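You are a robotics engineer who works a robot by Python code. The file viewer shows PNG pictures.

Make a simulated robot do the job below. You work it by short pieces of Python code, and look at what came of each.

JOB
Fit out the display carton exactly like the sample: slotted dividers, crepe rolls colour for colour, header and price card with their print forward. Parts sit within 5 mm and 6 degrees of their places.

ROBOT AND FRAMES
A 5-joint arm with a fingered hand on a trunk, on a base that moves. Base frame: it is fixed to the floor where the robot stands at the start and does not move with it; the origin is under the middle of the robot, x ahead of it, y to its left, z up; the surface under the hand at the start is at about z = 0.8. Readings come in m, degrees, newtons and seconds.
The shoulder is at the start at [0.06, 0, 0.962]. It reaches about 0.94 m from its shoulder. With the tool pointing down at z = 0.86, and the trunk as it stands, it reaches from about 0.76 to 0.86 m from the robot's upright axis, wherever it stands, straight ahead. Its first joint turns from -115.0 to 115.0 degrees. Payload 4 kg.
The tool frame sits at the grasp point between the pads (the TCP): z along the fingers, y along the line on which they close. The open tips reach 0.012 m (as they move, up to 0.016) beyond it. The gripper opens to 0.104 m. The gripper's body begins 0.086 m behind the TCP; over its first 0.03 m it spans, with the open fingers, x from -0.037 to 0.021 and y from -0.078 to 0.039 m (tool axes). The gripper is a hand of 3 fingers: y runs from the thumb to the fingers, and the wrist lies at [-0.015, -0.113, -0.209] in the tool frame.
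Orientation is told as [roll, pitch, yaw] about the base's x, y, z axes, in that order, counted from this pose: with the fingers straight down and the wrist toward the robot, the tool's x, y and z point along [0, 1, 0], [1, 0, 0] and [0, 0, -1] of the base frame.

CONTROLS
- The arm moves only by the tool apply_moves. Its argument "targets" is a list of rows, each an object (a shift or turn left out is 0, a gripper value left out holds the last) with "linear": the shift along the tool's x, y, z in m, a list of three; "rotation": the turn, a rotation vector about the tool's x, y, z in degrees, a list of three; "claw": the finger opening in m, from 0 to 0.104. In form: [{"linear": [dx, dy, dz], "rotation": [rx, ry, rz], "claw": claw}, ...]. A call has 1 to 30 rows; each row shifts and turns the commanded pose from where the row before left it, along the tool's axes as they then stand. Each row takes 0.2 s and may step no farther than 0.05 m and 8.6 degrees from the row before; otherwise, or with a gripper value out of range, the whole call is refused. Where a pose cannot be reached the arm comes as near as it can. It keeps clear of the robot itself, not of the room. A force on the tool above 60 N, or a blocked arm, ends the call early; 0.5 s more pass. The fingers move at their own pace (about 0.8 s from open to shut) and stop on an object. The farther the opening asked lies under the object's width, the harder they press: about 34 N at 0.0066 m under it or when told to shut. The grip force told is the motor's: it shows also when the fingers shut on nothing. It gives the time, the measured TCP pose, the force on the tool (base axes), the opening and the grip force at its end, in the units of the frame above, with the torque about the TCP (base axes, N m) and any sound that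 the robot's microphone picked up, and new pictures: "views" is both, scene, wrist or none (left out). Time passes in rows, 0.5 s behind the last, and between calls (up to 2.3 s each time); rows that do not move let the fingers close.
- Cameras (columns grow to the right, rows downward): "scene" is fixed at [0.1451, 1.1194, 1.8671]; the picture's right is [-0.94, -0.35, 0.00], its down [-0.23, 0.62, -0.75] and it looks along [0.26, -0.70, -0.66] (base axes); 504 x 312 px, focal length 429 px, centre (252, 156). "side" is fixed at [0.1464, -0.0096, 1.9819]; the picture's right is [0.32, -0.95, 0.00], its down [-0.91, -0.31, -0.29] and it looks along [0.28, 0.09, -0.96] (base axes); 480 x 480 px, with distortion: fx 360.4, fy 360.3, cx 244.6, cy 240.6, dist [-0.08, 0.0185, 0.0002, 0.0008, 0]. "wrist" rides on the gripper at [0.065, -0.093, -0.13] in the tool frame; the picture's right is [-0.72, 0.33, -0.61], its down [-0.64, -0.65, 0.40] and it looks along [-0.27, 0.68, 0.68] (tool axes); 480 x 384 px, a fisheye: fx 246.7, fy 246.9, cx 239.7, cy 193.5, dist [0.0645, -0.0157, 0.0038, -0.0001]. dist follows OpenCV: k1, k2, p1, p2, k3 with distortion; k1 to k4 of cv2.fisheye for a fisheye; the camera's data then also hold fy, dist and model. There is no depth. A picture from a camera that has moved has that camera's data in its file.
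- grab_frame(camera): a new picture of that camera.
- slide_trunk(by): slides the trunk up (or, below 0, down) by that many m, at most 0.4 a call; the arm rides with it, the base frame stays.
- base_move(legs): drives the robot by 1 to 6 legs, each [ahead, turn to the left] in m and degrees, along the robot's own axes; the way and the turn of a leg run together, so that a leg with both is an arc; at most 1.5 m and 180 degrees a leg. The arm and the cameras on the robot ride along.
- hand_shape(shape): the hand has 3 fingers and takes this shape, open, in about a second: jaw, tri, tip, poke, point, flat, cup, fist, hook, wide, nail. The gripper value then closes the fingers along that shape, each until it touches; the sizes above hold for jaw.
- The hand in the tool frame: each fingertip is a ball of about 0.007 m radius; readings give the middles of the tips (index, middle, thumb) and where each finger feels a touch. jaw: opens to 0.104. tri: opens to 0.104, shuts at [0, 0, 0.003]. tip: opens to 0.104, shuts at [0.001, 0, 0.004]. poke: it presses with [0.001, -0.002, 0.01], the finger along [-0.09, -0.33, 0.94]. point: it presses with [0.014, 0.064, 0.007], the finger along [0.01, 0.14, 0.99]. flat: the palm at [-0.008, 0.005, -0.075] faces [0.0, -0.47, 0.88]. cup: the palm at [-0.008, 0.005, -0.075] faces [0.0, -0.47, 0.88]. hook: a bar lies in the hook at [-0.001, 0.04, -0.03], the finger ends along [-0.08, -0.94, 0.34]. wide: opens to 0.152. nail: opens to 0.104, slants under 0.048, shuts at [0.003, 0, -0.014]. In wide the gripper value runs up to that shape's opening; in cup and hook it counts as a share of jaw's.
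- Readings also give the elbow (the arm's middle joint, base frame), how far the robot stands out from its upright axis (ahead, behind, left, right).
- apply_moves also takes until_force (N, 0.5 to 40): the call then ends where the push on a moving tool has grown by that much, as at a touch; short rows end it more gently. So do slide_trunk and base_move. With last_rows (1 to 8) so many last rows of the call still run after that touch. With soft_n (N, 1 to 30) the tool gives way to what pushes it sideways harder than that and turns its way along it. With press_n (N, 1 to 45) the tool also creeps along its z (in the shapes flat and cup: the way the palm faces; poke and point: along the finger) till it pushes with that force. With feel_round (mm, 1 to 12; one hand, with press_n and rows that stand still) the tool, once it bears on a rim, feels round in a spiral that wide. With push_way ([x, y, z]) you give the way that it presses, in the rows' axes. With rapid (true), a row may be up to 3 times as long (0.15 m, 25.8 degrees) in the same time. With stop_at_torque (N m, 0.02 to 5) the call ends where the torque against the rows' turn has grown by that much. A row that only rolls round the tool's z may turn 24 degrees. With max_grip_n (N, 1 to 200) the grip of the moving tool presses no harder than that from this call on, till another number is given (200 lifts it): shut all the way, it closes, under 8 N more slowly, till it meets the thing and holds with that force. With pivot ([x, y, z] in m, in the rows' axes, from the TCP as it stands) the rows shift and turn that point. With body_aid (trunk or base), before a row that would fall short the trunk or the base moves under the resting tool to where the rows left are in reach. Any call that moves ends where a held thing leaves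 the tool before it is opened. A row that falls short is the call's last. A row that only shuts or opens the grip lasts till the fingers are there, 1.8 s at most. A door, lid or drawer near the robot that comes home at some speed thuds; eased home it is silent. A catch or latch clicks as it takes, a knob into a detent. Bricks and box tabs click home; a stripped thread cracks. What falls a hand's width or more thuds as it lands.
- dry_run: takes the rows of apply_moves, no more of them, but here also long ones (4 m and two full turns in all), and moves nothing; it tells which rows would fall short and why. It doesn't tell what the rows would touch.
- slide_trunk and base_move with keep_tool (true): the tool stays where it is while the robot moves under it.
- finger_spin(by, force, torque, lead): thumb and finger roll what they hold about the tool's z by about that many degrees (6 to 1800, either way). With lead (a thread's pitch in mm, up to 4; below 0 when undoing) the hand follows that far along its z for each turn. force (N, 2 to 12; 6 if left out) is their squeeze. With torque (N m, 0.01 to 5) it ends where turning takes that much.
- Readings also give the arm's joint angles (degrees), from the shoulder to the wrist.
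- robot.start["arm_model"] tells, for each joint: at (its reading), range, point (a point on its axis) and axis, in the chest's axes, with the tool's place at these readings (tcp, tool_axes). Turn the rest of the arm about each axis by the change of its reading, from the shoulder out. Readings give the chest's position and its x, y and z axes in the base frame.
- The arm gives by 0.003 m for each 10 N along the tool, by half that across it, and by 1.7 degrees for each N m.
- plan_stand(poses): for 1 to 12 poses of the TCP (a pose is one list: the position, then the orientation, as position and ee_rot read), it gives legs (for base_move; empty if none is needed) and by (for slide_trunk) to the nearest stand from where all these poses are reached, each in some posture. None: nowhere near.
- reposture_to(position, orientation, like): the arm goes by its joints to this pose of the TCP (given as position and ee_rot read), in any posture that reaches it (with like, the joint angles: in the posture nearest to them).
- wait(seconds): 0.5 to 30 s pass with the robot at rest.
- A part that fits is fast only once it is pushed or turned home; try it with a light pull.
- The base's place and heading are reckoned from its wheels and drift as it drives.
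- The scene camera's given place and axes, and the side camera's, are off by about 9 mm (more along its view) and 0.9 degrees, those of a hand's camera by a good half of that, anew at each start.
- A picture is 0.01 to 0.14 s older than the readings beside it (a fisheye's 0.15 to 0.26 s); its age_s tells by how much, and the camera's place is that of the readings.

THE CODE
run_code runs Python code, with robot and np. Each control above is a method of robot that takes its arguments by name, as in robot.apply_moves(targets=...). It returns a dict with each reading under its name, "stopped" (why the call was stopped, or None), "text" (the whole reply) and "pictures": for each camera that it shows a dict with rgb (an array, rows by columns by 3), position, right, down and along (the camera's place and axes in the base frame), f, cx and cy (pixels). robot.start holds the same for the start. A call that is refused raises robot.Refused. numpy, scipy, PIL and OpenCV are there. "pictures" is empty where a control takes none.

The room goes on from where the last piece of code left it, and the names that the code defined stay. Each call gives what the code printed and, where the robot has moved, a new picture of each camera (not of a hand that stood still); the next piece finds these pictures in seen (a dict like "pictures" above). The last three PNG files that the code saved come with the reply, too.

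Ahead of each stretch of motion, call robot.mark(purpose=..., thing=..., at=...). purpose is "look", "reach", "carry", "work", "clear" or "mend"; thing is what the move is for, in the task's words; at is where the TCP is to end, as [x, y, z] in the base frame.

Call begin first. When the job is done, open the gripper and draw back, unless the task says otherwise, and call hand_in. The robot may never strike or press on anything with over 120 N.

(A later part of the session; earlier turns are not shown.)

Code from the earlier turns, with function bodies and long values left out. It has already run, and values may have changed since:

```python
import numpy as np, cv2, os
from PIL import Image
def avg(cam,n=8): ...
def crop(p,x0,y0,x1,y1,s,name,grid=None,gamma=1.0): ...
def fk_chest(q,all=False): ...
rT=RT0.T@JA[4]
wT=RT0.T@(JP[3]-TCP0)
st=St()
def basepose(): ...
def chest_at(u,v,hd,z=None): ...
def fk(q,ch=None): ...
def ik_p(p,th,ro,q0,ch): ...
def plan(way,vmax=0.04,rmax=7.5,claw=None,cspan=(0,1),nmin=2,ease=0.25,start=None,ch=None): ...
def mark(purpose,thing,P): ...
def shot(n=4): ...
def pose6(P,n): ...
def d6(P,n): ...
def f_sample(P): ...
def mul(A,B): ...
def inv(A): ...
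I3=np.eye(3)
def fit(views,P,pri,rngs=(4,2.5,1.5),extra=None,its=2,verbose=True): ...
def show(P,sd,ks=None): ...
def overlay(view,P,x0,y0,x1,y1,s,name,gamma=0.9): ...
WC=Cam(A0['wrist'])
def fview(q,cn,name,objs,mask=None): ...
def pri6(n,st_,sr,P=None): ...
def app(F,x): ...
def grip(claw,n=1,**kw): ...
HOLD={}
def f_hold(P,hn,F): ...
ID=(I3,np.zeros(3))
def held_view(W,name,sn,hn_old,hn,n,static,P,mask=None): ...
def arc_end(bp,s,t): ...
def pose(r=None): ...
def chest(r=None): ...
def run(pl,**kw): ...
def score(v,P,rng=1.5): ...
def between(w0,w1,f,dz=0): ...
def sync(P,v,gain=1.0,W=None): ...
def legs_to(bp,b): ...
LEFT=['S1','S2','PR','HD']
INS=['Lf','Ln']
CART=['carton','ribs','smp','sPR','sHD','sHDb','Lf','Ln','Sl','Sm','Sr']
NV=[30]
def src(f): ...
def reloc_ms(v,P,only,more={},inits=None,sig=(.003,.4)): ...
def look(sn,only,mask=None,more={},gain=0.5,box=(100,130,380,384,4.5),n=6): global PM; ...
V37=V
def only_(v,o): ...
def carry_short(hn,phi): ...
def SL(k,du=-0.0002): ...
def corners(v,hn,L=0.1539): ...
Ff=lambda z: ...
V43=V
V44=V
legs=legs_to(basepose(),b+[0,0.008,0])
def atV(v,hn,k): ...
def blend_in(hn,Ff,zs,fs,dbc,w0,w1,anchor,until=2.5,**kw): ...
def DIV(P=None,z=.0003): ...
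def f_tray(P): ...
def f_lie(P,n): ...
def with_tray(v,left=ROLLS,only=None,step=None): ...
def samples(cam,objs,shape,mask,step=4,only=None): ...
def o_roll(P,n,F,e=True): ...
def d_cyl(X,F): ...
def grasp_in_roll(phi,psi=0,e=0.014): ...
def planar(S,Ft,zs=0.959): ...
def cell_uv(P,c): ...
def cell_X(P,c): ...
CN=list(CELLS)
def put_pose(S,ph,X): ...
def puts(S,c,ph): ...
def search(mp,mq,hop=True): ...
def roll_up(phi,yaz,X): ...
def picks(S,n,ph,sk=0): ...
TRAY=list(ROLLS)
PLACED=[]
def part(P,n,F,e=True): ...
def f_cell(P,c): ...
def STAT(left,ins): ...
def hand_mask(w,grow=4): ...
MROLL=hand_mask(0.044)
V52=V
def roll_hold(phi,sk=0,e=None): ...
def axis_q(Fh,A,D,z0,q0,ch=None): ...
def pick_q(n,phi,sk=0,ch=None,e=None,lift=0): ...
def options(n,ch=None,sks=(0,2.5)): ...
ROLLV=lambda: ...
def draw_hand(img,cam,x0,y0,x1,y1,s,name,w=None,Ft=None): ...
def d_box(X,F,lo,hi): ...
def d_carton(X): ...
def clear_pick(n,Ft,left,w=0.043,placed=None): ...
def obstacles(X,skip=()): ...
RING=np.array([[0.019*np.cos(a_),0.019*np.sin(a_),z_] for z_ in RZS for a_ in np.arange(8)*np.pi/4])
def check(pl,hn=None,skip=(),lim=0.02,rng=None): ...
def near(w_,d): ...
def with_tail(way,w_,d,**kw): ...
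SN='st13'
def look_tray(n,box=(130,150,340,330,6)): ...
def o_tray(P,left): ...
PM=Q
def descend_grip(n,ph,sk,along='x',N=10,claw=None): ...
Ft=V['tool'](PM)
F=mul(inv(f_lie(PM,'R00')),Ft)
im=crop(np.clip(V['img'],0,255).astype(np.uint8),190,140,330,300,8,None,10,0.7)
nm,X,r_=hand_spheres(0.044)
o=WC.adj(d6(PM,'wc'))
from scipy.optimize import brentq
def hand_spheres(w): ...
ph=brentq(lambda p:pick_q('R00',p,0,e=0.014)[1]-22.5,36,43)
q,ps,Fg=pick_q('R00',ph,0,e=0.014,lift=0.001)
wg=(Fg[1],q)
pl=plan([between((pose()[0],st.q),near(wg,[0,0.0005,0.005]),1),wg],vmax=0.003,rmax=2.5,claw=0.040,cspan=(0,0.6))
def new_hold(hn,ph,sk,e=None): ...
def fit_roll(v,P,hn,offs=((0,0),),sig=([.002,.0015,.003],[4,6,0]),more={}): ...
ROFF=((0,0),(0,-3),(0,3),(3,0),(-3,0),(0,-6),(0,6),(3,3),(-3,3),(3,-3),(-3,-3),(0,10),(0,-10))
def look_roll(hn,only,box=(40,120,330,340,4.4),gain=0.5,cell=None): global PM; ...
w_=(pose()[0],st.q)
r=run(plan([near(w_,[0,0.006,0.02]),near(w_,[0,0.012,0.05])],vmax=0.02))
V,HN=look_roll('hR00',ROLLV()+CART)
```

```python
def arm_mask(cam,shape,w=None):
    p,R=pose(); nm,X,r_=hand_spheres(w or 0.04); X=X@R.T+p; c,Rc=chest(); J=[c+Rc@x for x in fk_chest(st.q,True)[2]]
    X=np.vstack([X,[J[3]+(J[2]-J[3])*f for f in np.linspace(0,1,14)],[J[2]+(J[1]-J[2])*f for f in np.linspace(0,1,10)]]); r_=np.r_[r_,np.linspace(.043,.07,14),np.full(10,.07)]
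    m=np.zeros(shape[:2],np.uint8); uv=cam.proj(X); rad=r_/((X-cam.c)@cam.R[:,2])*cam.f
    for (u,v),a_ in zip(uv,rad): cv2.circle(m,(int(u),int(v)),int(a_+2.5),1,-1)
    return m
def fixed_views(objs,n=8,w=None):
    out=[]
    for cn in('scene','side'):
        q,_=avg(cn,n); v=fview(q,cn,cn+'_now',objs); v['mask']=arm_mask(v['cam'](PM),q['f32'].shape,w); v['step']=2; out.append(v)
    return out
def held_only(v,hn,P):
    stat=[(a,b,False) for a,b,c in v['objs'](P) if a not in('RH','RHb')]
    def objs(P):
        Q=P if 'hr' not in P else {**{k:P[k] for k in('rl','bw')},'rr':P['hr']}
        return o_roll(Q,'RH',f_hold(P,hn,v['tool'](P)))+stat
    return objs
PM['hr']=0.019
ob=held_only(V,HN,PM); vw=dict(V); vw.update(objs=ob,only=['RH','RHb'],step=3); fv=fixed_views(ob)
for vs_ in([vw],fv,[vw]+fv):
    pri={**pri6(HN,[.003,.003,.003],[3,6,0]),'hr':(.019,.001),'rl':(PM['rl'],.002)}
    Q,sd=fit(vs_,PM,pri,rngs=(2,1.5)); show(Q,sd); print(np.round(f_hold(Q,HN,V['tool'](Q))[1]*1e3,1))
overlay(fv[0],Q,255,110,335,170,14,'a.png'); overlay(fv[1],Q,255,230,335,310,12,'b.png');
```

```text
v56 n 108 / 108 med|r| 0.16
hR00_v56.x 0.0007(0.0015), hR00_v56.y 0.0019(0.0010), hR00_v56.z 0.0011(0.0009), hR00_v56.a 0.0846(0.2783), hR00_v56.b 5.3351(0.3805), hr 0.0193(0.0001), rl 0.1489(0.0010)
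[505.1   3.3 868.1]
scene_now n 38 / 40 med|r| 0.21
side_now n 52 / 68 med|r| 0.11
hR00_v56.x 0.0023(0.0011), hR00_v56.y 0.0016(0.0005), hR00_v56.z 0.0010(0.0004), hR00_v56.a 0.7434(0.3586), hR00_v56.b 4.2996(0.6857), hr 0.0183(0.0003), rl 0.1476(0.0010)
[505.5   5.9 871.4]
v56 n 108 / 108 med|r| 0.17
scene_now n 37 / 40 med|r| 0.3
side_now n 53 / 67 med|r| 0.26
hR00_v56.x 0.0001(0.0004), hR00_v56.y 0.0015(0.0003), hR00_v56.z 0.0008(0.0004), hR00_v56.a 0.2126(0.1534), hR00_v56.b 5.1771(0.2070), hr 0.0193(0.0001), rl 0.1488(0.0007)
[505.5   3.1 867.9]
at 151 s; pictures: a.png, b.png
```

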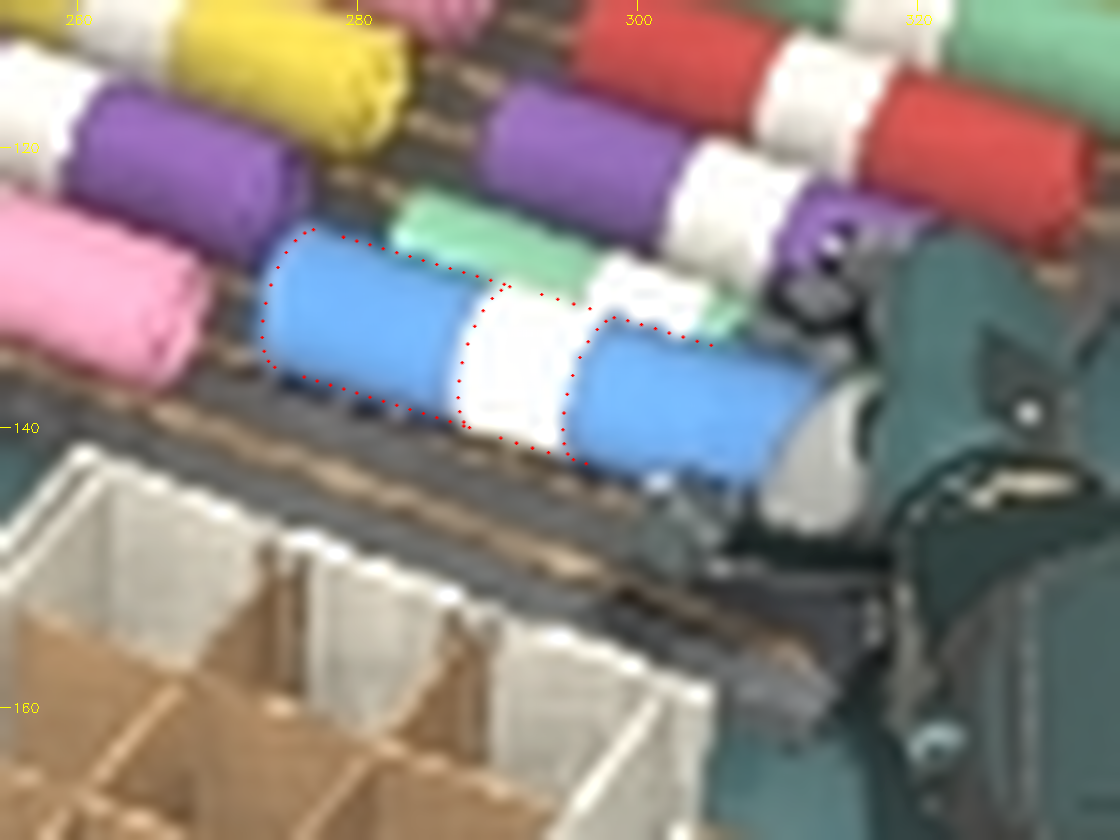

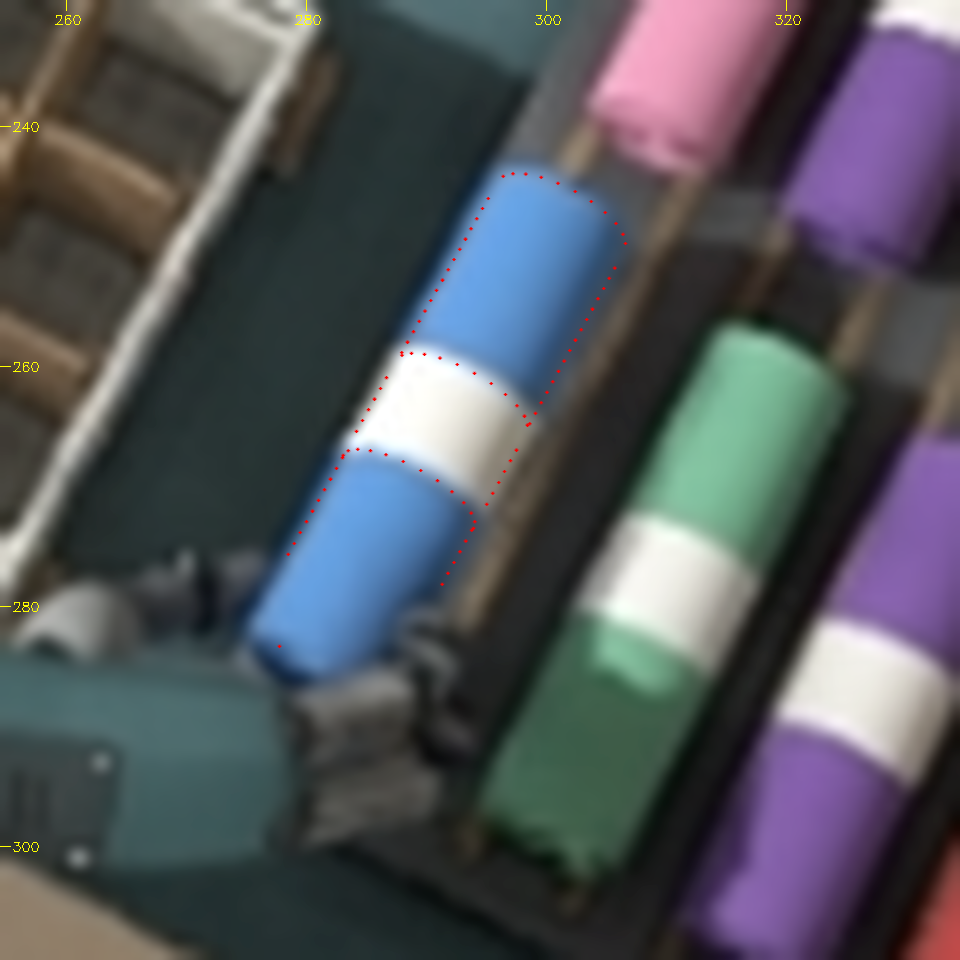

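```python
def finger_y(r=None):
    t=np.array((r or st.r)['fingertips']); return 0.5*((t[0,1]+t[1,1])/2+0.0006+t[2,1])
print(finger_y(),st.r['fingertips'])
pri={**pri6(HN,[.003,.0002,.003],[3,6,0]),'hr':(.019,.001),'rl':(PM['rl'],.003),'bw':(.031,.001)}; pri[HN+'.y']=(-finger_y(),.0002)
Q,sd=fit([vw],PM,pri,rngs=(2,1.5)); show(Q,sd); print(np.round(f_hold(Q,HN,V['tool'](Q))[1]*1e3,1))
```

```text
0.0006250000000000006 [[0.0064, 0.0242, 0.0039], [-0.0113, 0.0253, 0.0039], [-0.0003, -0.0241, 0.0036]]
v56 n 109 / 109 med|r| 0.16
hR00_v56.x -0.0031(0.0004), hR00_v56.y -0.0006(0.0002), hR00_v56.z -0.0019(0.0011), hR00_v56.a 0.4212(0.2518), hR00_v56.b 4.8888(0.3436), hr 0.0197(0.0001), rl 0.1503(0.0017), bw 0.0311(0.0003)
[508.2   0.7 866.2]
at 151 s; pictures: none, as the robot has not moved
```

```python
PM['hr']=0.0195; PM['rl']=0.149; PM['bw']=0.0309
def fit_roll(v,P,hn,offs=((0,0),)):
    vv=dict(v); vv.update(only=['RH','RHb'],step=3,objs=held_only(v,hn,P)); best=[]
    for o in offs:
        Q=dict(P); Q[hn+'.a']+=o[0]; Q[hn+'.b']+=o[1]
        pri={**pri6(hn,[.0015,.0005,.003],[4,6,0],Q),'hr':(.0195,.00015)}; pri[hn+'.y']=(-finger_y(v['r'])+0.0005,.0005); pri[hn+'.x']=(-0.001,.002)
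        Q,sd=fit([vv],Q,pri,rngs=(5,3,1.5),verbose=False); best.append((score(vv,Q),o,Q,sd))
        if best[-1][0]>0.62: break
    best.sort(key=lambda b:-b[0]); print('hold',[(round(b[0],2),b[1]) for b in best]); show(best[0][2],best[0][3]); v['hscore']=best[0][0]; return best[0][2]
PM=fit_roll(V,PM,HN)
def put_q(hn,X,ch=None):
    ch=ch or chest(); d=ch[1].T@(X-ch[0])-[0.06,0,0]
    q=axis_q(f_hold(PM,hn,ID),X,np.array([0,0,1.]),0,np.array([-np.degrees(np.arctan2(d[1],d[0])),15,115,-10,-45]),ch); return fk(q,ch)[0],q
X=cell_X(PM,'B1'); wb=put_q(HN,X); wh=put_q(HN,X+[0,0,0.078]); print(wb,wh, 'yaz',np.degrees(np.arctan2(*fk(wb[1])[1][1::-1,1])))
w_=(pose()[0],st.q); top=near(wh,[0,0,0.02])
m1=between(w_,top,0.3,0.02); m2=between(w_,top,0.75,0.025)
pl=with_tail([m1,m2],wh,[0,0,0.006],vmax=0.035,rmax=7); check(pl,HN)
for p,R in pl[0][::2]: print(np.round(p,3),np.round(f_hold(PM,HN,(R,p))[1],3))
```

```text
hold [(0.77, (0, 0))]
hR00_v56.x -0.0018(0.0006), hR00_v56.y 0.0002(0.0004), hR00_v56.z -0.0004(0.0004), hR00_v56.a 0.4586(0.1236), hR00_v56.b 4.8855(0.1608), hr 0.0195(0.0001)
(array([0.4871, 0.1205, 0.9357]), array([ 93.2193,  31.9459,  85.8096,   7.1863, -57.3121])) (array([0.4871, 0.1205, 1.0137]), array([ 93.2258,  28.0205,  78.9753,  17.9461, -57.3121])) yaz 4.182532665962107
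  rows 21 q min [ 93.  26.  78. -27. -57.] max [110.4  36.6  99.6  18.8  39.3] {'carton': (4.7, 'roll', 6)}
[0.375 0.006 0.887] [0.508 0.004 0.869]
[0.384 0.016 0.906] [0.514 0.021 0.872]
[0.399 0.031 0.934] [0.519 0.046 0.875]
[0.413 0.045 0.959] [0.519 0.068 0.878]
[0.427 0.06  0.985] [0.515 0.086 0.886]
[0.442 0.074 1.009] [0.508 0.1   0.894]
[0.456 0.089 1.021] [0.501 0.109 0.895]
[0.47  0.103 1.021] [0.493 0.114 0.889]
[0.482 0.116 1.02 ] [0.488 0.115 0.886]
[0.487 0.12  1.02 ] [0.487 0.115 0.885]
[0.487 0.12  1.014] [0.487 0.115 0.879]
at 151 s; pictures: none, as the robot has not moved
```

```python
def low_point(hn,w_):
    F=f_hold(PM,hn,(fk(w_[1])[1],w_[0])); return (RING@F[0].T+F[1])[:,2].min()
def at_height(hn,w_,z): return near(w_,[0,0,z-low_point(hn,w_)])
m1=at_height(HN,between(w_,top,0.3),0.885); m2=at_height(HN,between(w_,top,0.75),0.905)
pl=with_tail([m1,m2],wh,[0,0,0.006],vmax=0.035,rmax=7); c_=check(pl,HN)
r=run(pl)
V,HN=look_roll(HN,CART,box=(20,100,330,350,4.1),cell='B1')
```

```text
rows 21 q min [ 93.  25.  78. -27. -57.] max [110.4  36.4  99.6  18.8  39.3] {'carton': (11.9, 'roll', 20)}
t 155.1 | stop - | P [0.4892 0.1207 1.0155] F [-0.4 -0.5 -0.7] grip 0.0336 7.2 q [ 93.2  28.1  78.7  18.  -56.9]
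   touch [[0.0044, 0.0192, 0.0051], [-0.0101, 0.019, 0.0034], [0.0003, -0.0194, 0.0045]]
   err mm [2.1 0.3 1.7] deg [ 0.19 -0.33 -0.36] rows 21
hold [(0.71, (0, 0))]
hR00_v57.x -0.0031(0.0006), hR00_v57.y 0.0004(0.0004), hR00_v57.z -0.0008(0.0004), hR00_v57.a -0.3042(0.1218), hR00_v57.b 3.2664(0.1739), hr 0.0197(0.0001)
reloc [0.23, 0.78]
v57.x 0.0002(0.0001), v57.y -0.0013(0.0001), v57.z -0.0056(0.0001), v57.a 0.0069(0.0186), v57.b -0.0489(0.0412), v57.c -0.0470(0.0213)
hand vs plan [2.1 3.  3.5] [ 0.14 -0.3  -0.33]
  commanded - seen [-0.6  0.1 -0.6]
bottom vs cell [ 4.2  5.9 80.9] top [  1.8   1.2 229.8]
at 155 s; pictures: scene, wrist, side, c.png
```

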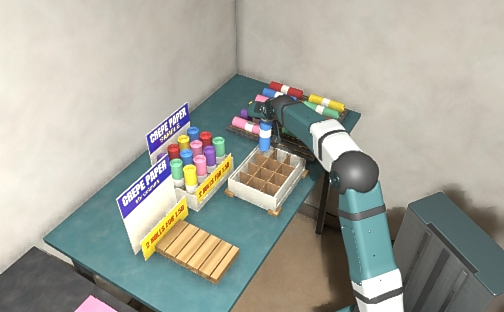

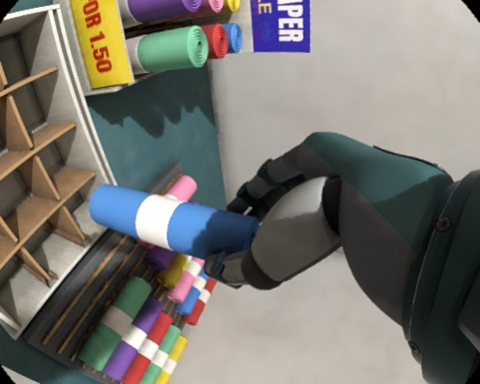

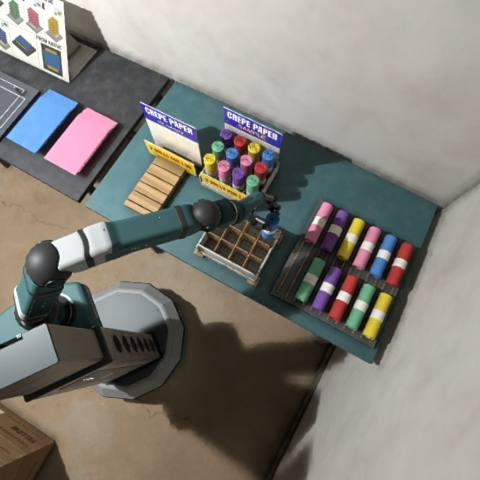

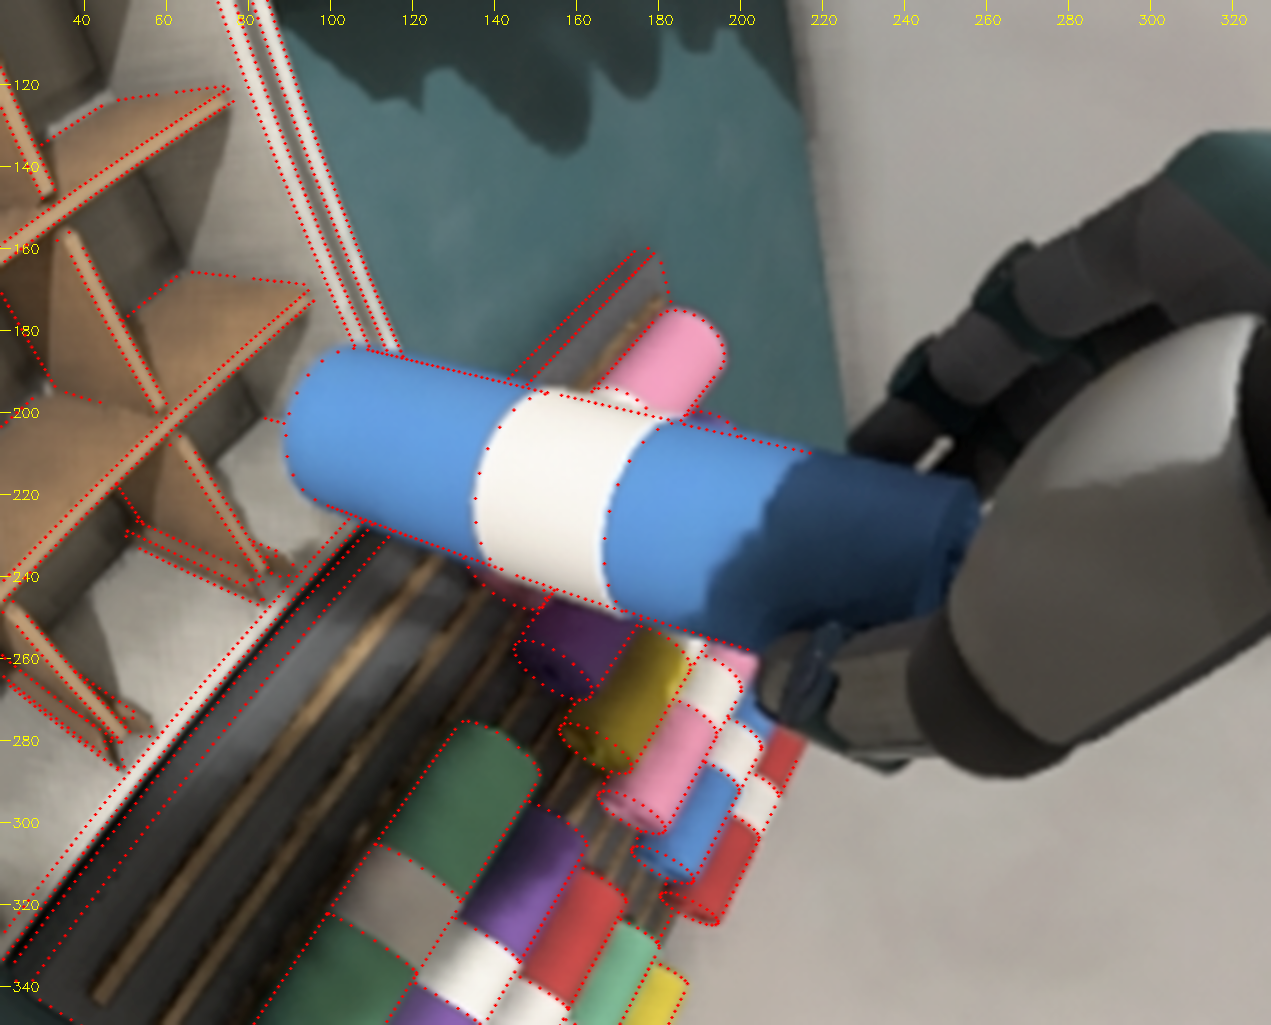

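```python
def cross(v,hn,cell,pics=False):
    ob=held_only(v,hn,PM); vw=dict(v); vw.update(objs=ob,only=['RH','RHb'],step=3); fv=fixed_views(ob)
    pri={**pri6(hn,[.003,.003,.003],[2,2,0],PM),'hr':(.0195,.0005)}
    for vs_ in(fv,[vw]+fv):
        try: Q,sd=fit(vs_,PM,pri,rngs=(2,1.5)); show(Q,sd)
        except Exception as e: print(e); continue
        F=mul(inv(f_cell(Q,cell)),f_hold(Q,hn,v['tool'](Q))); print('bottom vs cell',np.round(F[1]*1e3,1),'top',np.round(app(F,[0,0,PM['rl']])*1e3,1))
    if pics:
        for k,v_ in enumerate(fv):
            u,w_=v_['cam'](PM).proj(app(f_hold(PM,hn,v['tool'](PM)),[0,0,0.07])[None])[0].astype(int); overlay(v_,PM,u-30,w_-30,u+30,w_+30,14,'ab'[k]+'.png')
cross(V,HN,'B1',True); print(st.r['fingertips'],finger_y())
```

```text
scene_now n 40 / 40 med|r| 0.12
side_now n 41 / 47 med|r| 0.22
hR00_v57.x -0.0040(0.0003), hR00_v57.y 0.0001(0.0005), hR00_v57.z -0.0024(0.0005), hR00_v57.a 0.4228(0.3192), hR00_v57.b 3.2397(0.2523), hr 0.0190(0.0002)
bottom vs cell [ 2.9  5.2 79.2] top [  2.3   0.5 228.1]
v57 n 105 / 109 med|r| 0.15
scene_now n 35 / 39 med|r| 0.24
side_now n 39 / 44 med|r| 0.29
hR00_v57.x -0.0034(0.0003), hR00_v57.y 0.0002(0.0002), hR00_v57.z -0.0009(0.0002), hR00_v57.a -0.2561(0.0990), hR00_v57.b 3.1673(0.1179), hr 0.0197(0.0000)
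bottom vs cell [ 4.3  5.9 80.7] top [  2.    0.9 229.6]
[[0.0064, 0.0242, 0.0039], [-0.0113, 0.0253, 0.0039], [-0.0003, -0.0243, 0.0034]] 0.0005250000000000012
at 155 s; pictures: a.png, b.png
```

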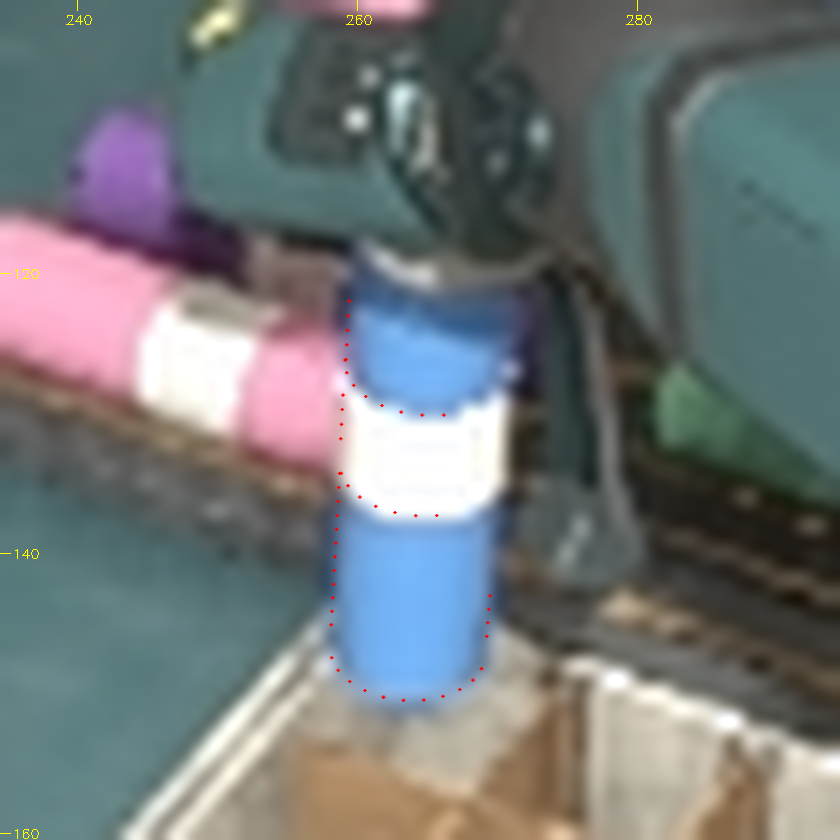

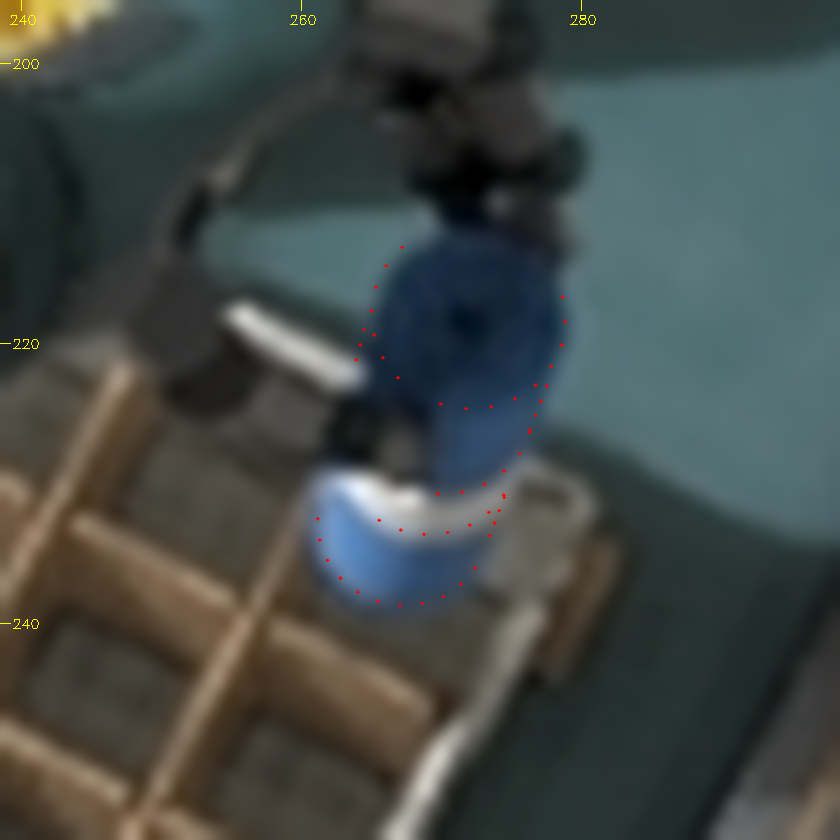

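```python
def lower(hn,cell,d=(0,0),z1=0.0003,until=2.5):
    X=cell_X(PM,cell)+[d[0],d[1],0]; P_,R_=pose(); z0=f_hold(PM,hn,(R_,P_))[1][2]-X[2]
    zs=[z0-0.002,z0-0.005,z0-0.009]+list(np.linspace(z0-0.009,z1+0.002,int(np.ceil((z0-0.011-z1)/0.005))+1)[1:])+[z1]
    w0=put_q(hn,X+[0,0,z0]); poses=[];J=[]; print('  correction mm',np.round((w0[0]-P_)*1e3,1),'q',np.round(w0[1]-st.q,1))
    for i,z in enumerate(zs):
        f=(0.5,0.9)[i] if i<2 else 1; p,q=near(between((P_,st.q),w0,f),[0,0,z-z0]); poses.append((p,fk(q)[1])); J.append(q)
    pl=(poses,[None]*len(poses),J); check(pl,None,skip=('carton',),lim=0.01)
    return run(pl,until_force=until)
r=lower(HN,'B1',(0.0005,0))
V,HN=look_roll(HN,CART,box=(20,100,330,350,4.1),cell='B1')
```

```text
correction mm [-1.  -1.8 -0.1] q [ 0.1 -0.2  0.7 -1.  -2.2]
  rows 18 q min [ 93.  28.  79.   6. -59.] max [ 93.3  32.   86.4  17.2 -58.2] {}
t 159.4 | stop stopped in row 18: the force on the tool changed by as much  | P [0.4875 0.121  0.9373] F [-0.6  0.2  0.4] grip 0.0342 8.0 q [ 93.3  31.9  86.2   6.3 -59.5]
   touch [[0.0047, 0.0192, 0.0051], [-0.0101, 0.0197, 0.0038], [-0.0008, -0.019, 0.0043]]
   err mm [-0.1 -0.8  0.8] deg [-0.23  0.08  0.25] rows 18
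hold [(0.66, (0, 0))]
hR00_v58.x -0.0028(0.0006), hR00_v58.y 0.0008(0.0004), hR00_v58.z -0.0003(0.0004), hR00_v58.a -1.3897(0.2331), hR00_v58.b 4.3767(0.3098), hr 0.0198(0.0001)
reloc [0.69, 0.36, 0.69, 0.7, 0.69, 0.7, 0.7]
v58.x 0.0005(0.0000), v58.y -0.0006(0.0000), v58.z -0.0055(0.0000), v58.a 0.1515(0.0130), v58.b 0.0972(0.0225), v58.c 0.0752(0.0133)
hand vs plan [ 0.4 -0.4 -1.5] [ 0.03 -0.02 -0.09]
  commanded - seen [ 0.1  0.3 -0.1]
bottom vs cell [ 3.2 -2.9  1.3] top [  0.5   0.1 150.2]
at 159 s; pictures: scene, wrist, side, c.png
```

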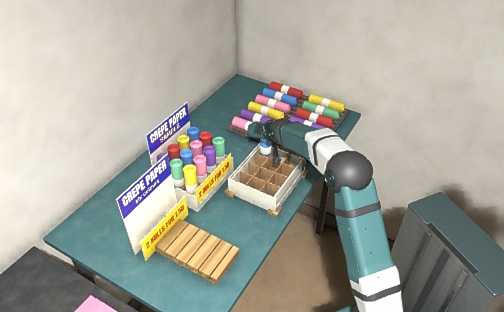

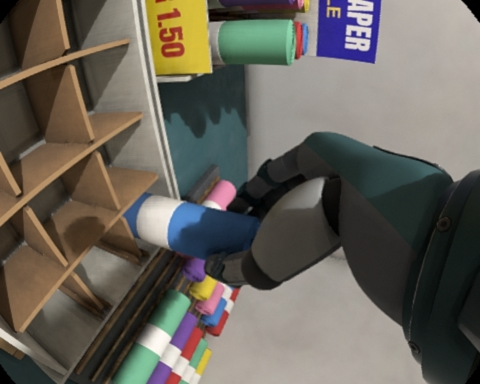

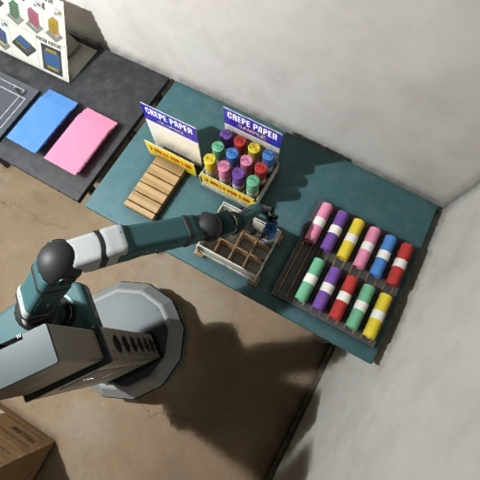

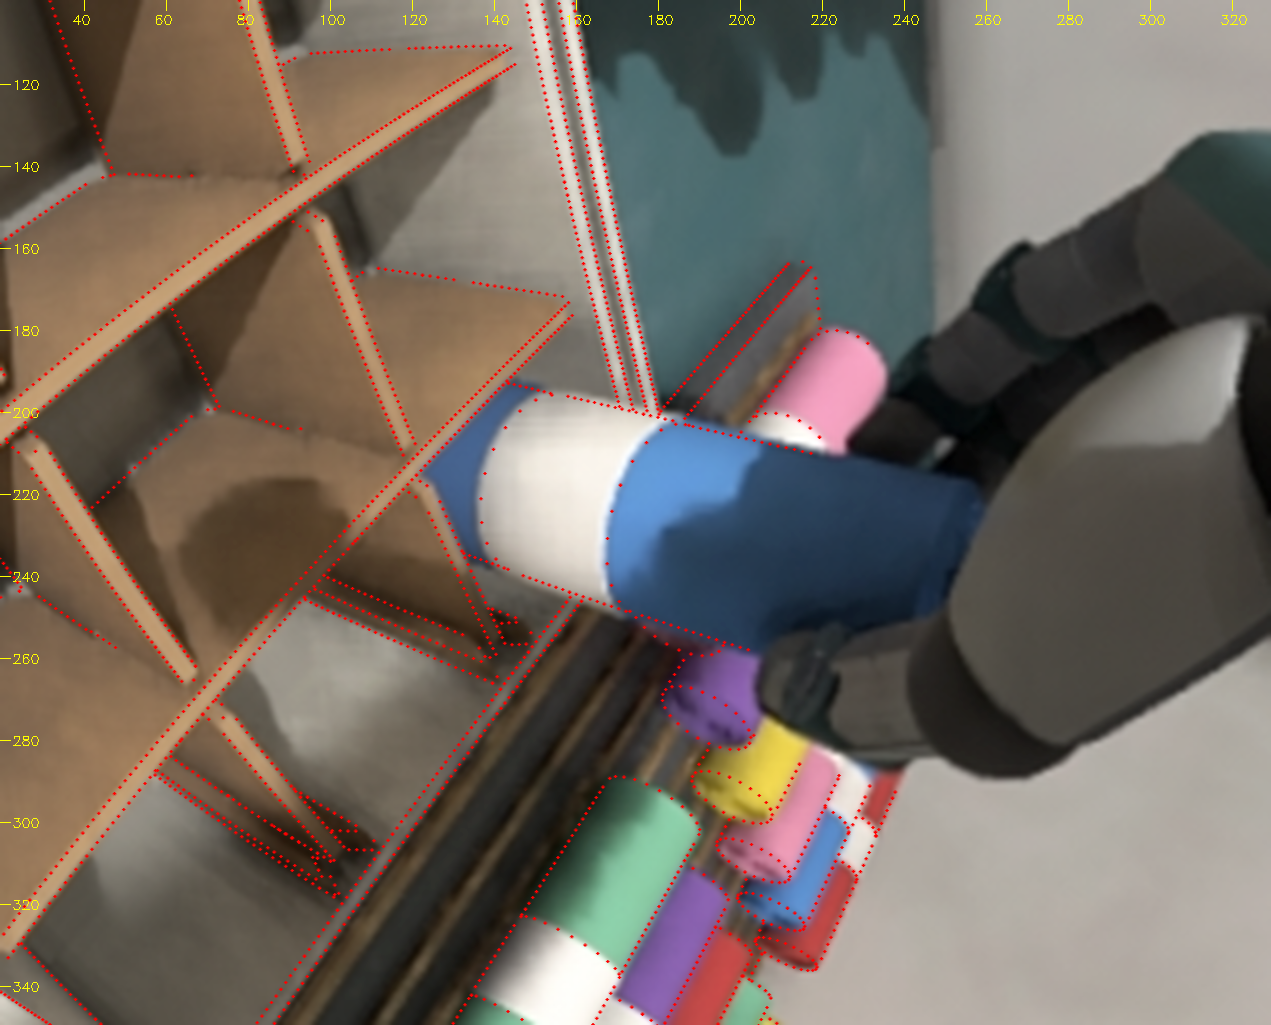

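```python
def q_polar(q1,rad,z,th,ro):
    c,Rc=chest(); p=c+Rc@[0.06+rad*np.cos(np.radians(-q1)),rad*np.sin(np.radians(-q1)),0]; p[2]=z
    q=ik_p(p,th,ro,np.array([q1,20,110,0,ro]),chest())[0]; return p,q
wT_=q_polar(105.5,0.60,1.0,125,56); print(wT_)
mark('clear','blue crepe roll',wT_[0])
r=grip(0.048); PLACED.append('B1')
w_=(pose()[0],st.q); up=near(w_,[0,0,0.045])
pl=plan([near(w_,[0,0,0.025]),between(up,wT_,0.12,0.008),between(up,wT_,0.5,0.025),wT_],vmax=0.035,rmax=7.5); check(pl,rng=(2,0))
r=run(pl)
V=look(SN,CART+ROLLV(),mask=MROLL,box=None)
def measure_placed(cells,views,fixed=True,box=None):
    global PM
    nm=[x for c in cells for x in(c,c+'b')]; S_=STAT(list(LEFT),list(INS)); vs_=[only_(v,nm) for v in views]
    if fixed: vs_+=[only_(v,nm) for v in fixed_views(S_)]
    pri={}
    for c in cells: pri.update(pri6('in'+c,[.003,.003,0],[.2,.2,0],PM))
    for v in vs_: v['objs']=(lambda f:(lambda P:f({**{k:P[k] for k in P},'rr':0.0194})))(v['objs']) if False else v['objs']
    PM,sd=fit(vs_,PM,pri,rngs=(3,2,1.5)); print({c:np.round([PM['in'+c+'.x']*1e3,PM['in'+c+'.y']*1e3],1).tolist() for c in cells}); return vs_
vs_=measure_placed(['B1'],[V]); overlay(V,PM,0,100,330,384,3.8,'c.png'); overlay(vs_[-1],PM,235,190,300,255,14,'b.png');
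```

```text
(array([0.32  , 0.1213, 1.    ]), array([109.1219,   8.461 , 112.5439,   3.9951,  56.    ]))
t 160.5 | stop - | P [0.4881 0.1212 0.9365] F [ 0.1 -0.1  0.4] grip 0.0472 0.1 q [ 93.3  31.9  86.2   6.3 -59.5]
   mean force [-0.04, 0.22, 0.39]
   tips [[0.005, 0.0311, 0.004], [-0.0111, 0.0314, 0.0043], [-0.0006, -0.0327, 0.0025]]
  rows 21 q min [ 93.   8.  84.   4. -60.] max [109.1  31.5 112.5  14.4  56. ] {'B1': (18.1, 'index', 2)}
t 165.1 | stop - | P [0.3191 0.12   1.0021] F [ 0.1  0.2 -0.1] grip 0.0478 0.2 q [109.2   8.2 112.5   4.2  56.3]
   err mm [-0.9 -1.3  2.1] deg [ 0.24 -0.27 -0.24] rows 21
reloc [0.53, 0.71]
v59.x 0.0001(0.0001), v59.y -0.0025(0.0001), v59.z -0.0048(0.0001), v59.a 0.0222(0.0167), v59.b 0.0299(0.0279), v59.c -0.3510(0.0111)
hand vs plan [-2.9 -2.6  2.2] [ 0.02 -0.27  0.03]
  commanded - seen [ 0.4 -0.1 -0.9]
v59 n 59 / 73 med|r| 0.3
scene_now n 54 / 62 med|r| 0.37
side_now n 51 / 58 med|r| 0.23
{'B1': [2.1, -0.7]}
at 165 s; pictures: scene, wrist, side, c.png, b.png
```

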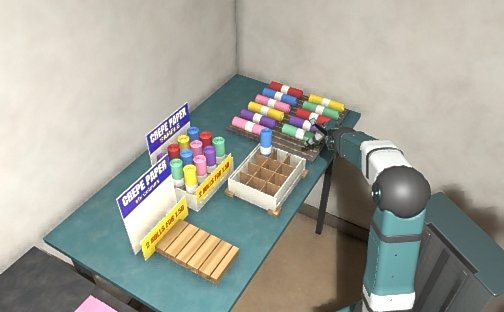

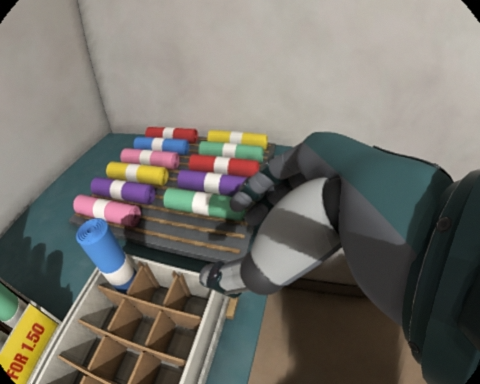

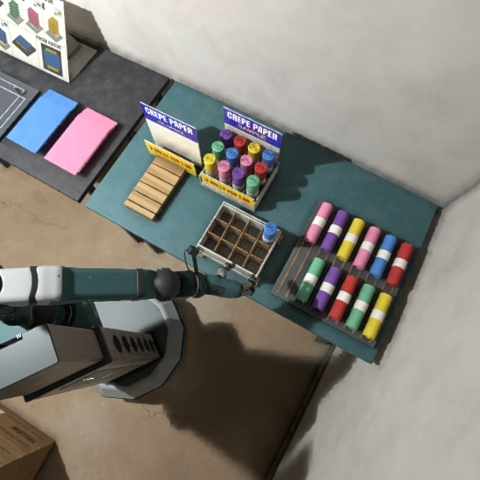

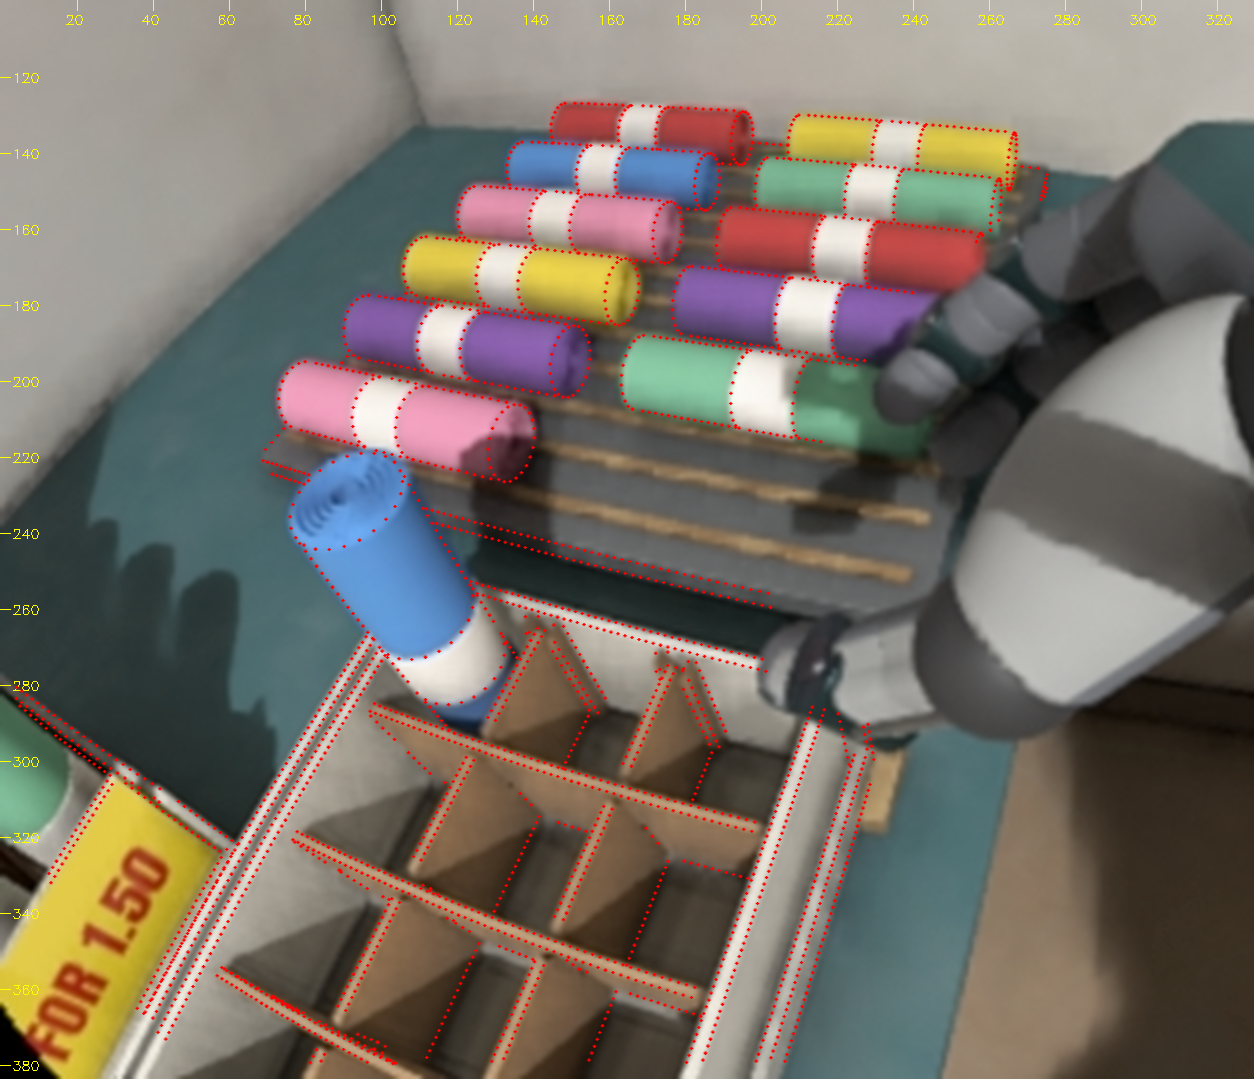

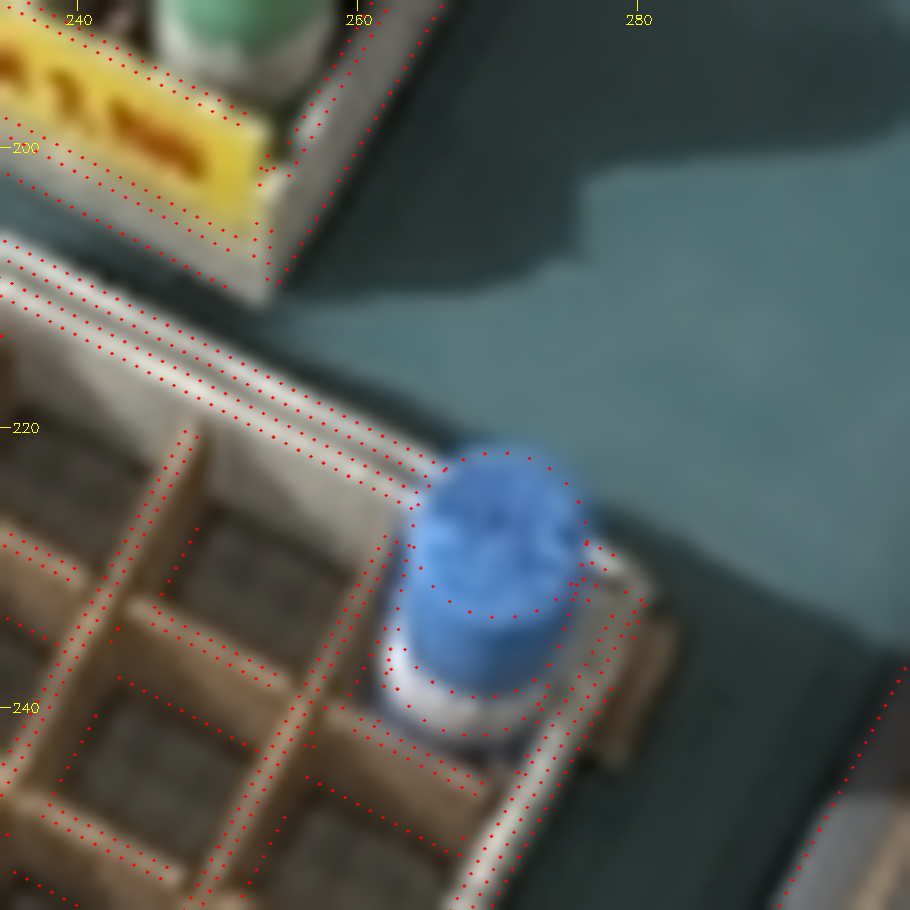

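```python
V59=V
def o_srolls(P):
    return [o for c in CN for o in o_roll(P,'s'+c,mul(mul(f_sample(P),(I3,np.r_[cell_uv(P,c),P['fl']])),pose6(P,'s'+c)))]
def with_s(v):
    vv=dict(v); f0=v['objs']; vv['objs']=lambda P:[(a,b,False) for a,b,c in f0(P) if not a.startswith('sr')]+o_srolls(P); vv['only']=['s'+c+b for c in CN for b in('','b')]; return vv
vs2=[with_s(v) for v in(V37,V44,V47,V52)]+[only_(V59,['B1','B1b'])]+vs_[1:]
pri={'rr':(.0193,.001),'rl':(.149,.002),'bw':(.031,.001),**pri6('inB1',[.003,.003,0],0)}
for c in CN: pri.update(pri6('s'+c,[.003,.003,0],0))
Q,sd=fit(vs2,PM,pri,rngs=(3,2,1.5)); show(Q,sd)
overlay(vs2[0],Q,0,110,200,260,6.5,'a.png');
bB=np.array([-0.140,0.189,58.0]); legs=legs_to(basepose(),bB); print(legs)
def sweep_check(legs,hn=None):
    bp=basepose(); best={}
    for s_,t_ in legs:
        for f in np.linspace(0,1,9)[1:]:
            bb=arc_end(bp,s_*f,t_*f); ch=chest_at(*bb); p,R=fk(st.q,ch); nm,X,r_=hand_spheres(st.claw if not hn else 0.038); X=X@R.T+p
            if hn and hn[1]=='R': F=f_hold(PM,hn,(R,p)); X=np.vstack([X,RING@F[0].T+F[1]]); r_=np.r_[r_,np.zeros(len(RING))]
            for k,d in obstacles(X).items(): best[k]=min(best.get(k,1),(d-r_).min())
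            best['leg']=min(best.get('leg',1),np.hypot(0.355-bb[0],0.667-bb[1])-0.326)
        bp=arc_end(bp,s_,t_)
    print({k:round(float(v),3) for k,v in best.items() if v<0.1})
sweep_check(legs)
```

```text
Traceback (most recent call last):
  File "code122", line 6, in <module>
    vs2=[with_s(v) for v in(V37,V44,V47,V52)]+[only_(V59,['B1','B1b'])]+vs_[1:]
                                    ^^^
NameError: name 'V47' is not defined
at 165 s; pictures: none, as the robot has not moved
```

```python
vs2=[with_s(v) for v in(V37,V44,V43,V52)]+[only_(V59,['B1','B1b'])]+vs_[1:]
pri={'rr':(.0193,.001),'rl':(.149,.002),'bw':(.031,.001),**pri6('inB1',[.003,.003,0],0)}
for c in CN: pri.update(pri6('s'+c,[.003,.003,0],0))
Q,sd=fit(vs2,PM,pri,rngs=(3,2,1.5)); show(Q,sd)
overlay(vs2[0],Q,0,110,200,260,6.5,'a.png');
bB=np.array([-0.140,0.189,58.0]); legs=legs_to(basepose(),bB); print(legs)
def sweep_check(legs,hn=None):
    bp=basepose(); best={}
    for s_,t_ in legs:
        for f in np.linspace(0,1,9)[1:]:
            bb=arc_end(bp,s_*f,t_*f); ch=chest_at(*bb); p,R=fk(st.q,ch); nm,X,r_=hand_spheres(st.claw if not hn else 0.038); X=X@R.T+p
            if hn and hn[1]=='R': F=f_hold(PM,hn,(R,p)); X=np.vstack([X,RING@F[0].T+F[1]]); r_=np.r_[r_,np.zeros(len(RING))]
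            for k,d in obstacles(X).items(): best[k]=min(best.get(k,1),(d-r_).min())
            best['leg']=min(best.get('leg',1),np.hypot(0.355-bb[0],0.667-bb[1])-0.326)
        bp=arc_end(bp,s_,t_)
    print({k:round(float(v),3) for k,v in best.items() if v<0.1})
sweep_check(legs)
```

```text
v37 n 476 / 507 med|r| 0.28
v44 n 420 / 448 med|r| 0.27
v43 n 428 / 474 med|r| 0.27
v52 n 322 / 365 med|r| 0.23
v59 n 62 / 73 med|r| 0.26
scene_now n 58 / 64 med|r| 0.55
side_now n 45 / 55 med|r| 0.34
rr 0.0202(0.0000), rl 0.1493(0.0000), bw 0.0341(0.0002), inB1.x 0.0017(0.0001), inB1.y -0.0014(0.0001), sB1.x -0.0010(0.0003), sB1.y -0.0002(0.0001), sB2.x -0.0017(0.0003), sB2.y 0.0003(0.0001), sB3.x -0.0009(0.0003), sB3.y 0.0000(0.0001), sB4.x -0.0011(0.0004), sB4.y -0.0013(0.0001), sM1.x -0.0009(0.0002), sM1.y -0.0000(0.0001), sM2.x -0.0010(0.0002), sM2.y -0.0003(0.0001), sM3.x -0.0010(0.0002), sM3.y -0.0003(0.0001), sM4.x -0.0008(0.0003), sM4.y -0.0004(0.0001), sF1.x -0.0008(0.0001), sF1.y -0.0000(0.0001), sF2.x -0.0007(0.0001), sF2.y -0.0003(0.0000), sF3.x -0.0010(0.0001), sF3.y -0.0002(0.0000), sF4.x -0.0003(0.0001), sF4.y -0.0004(0.0001)
[[np.float64(-0.17802208832554803), np.float64(54.75088044894594)], [np.float64(-0.17802208832554803), np.float64(-52.07227114062406)]]
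{'B1': 0.04, 'sample': 0.075}
at 165 s; pictures: a.png
```

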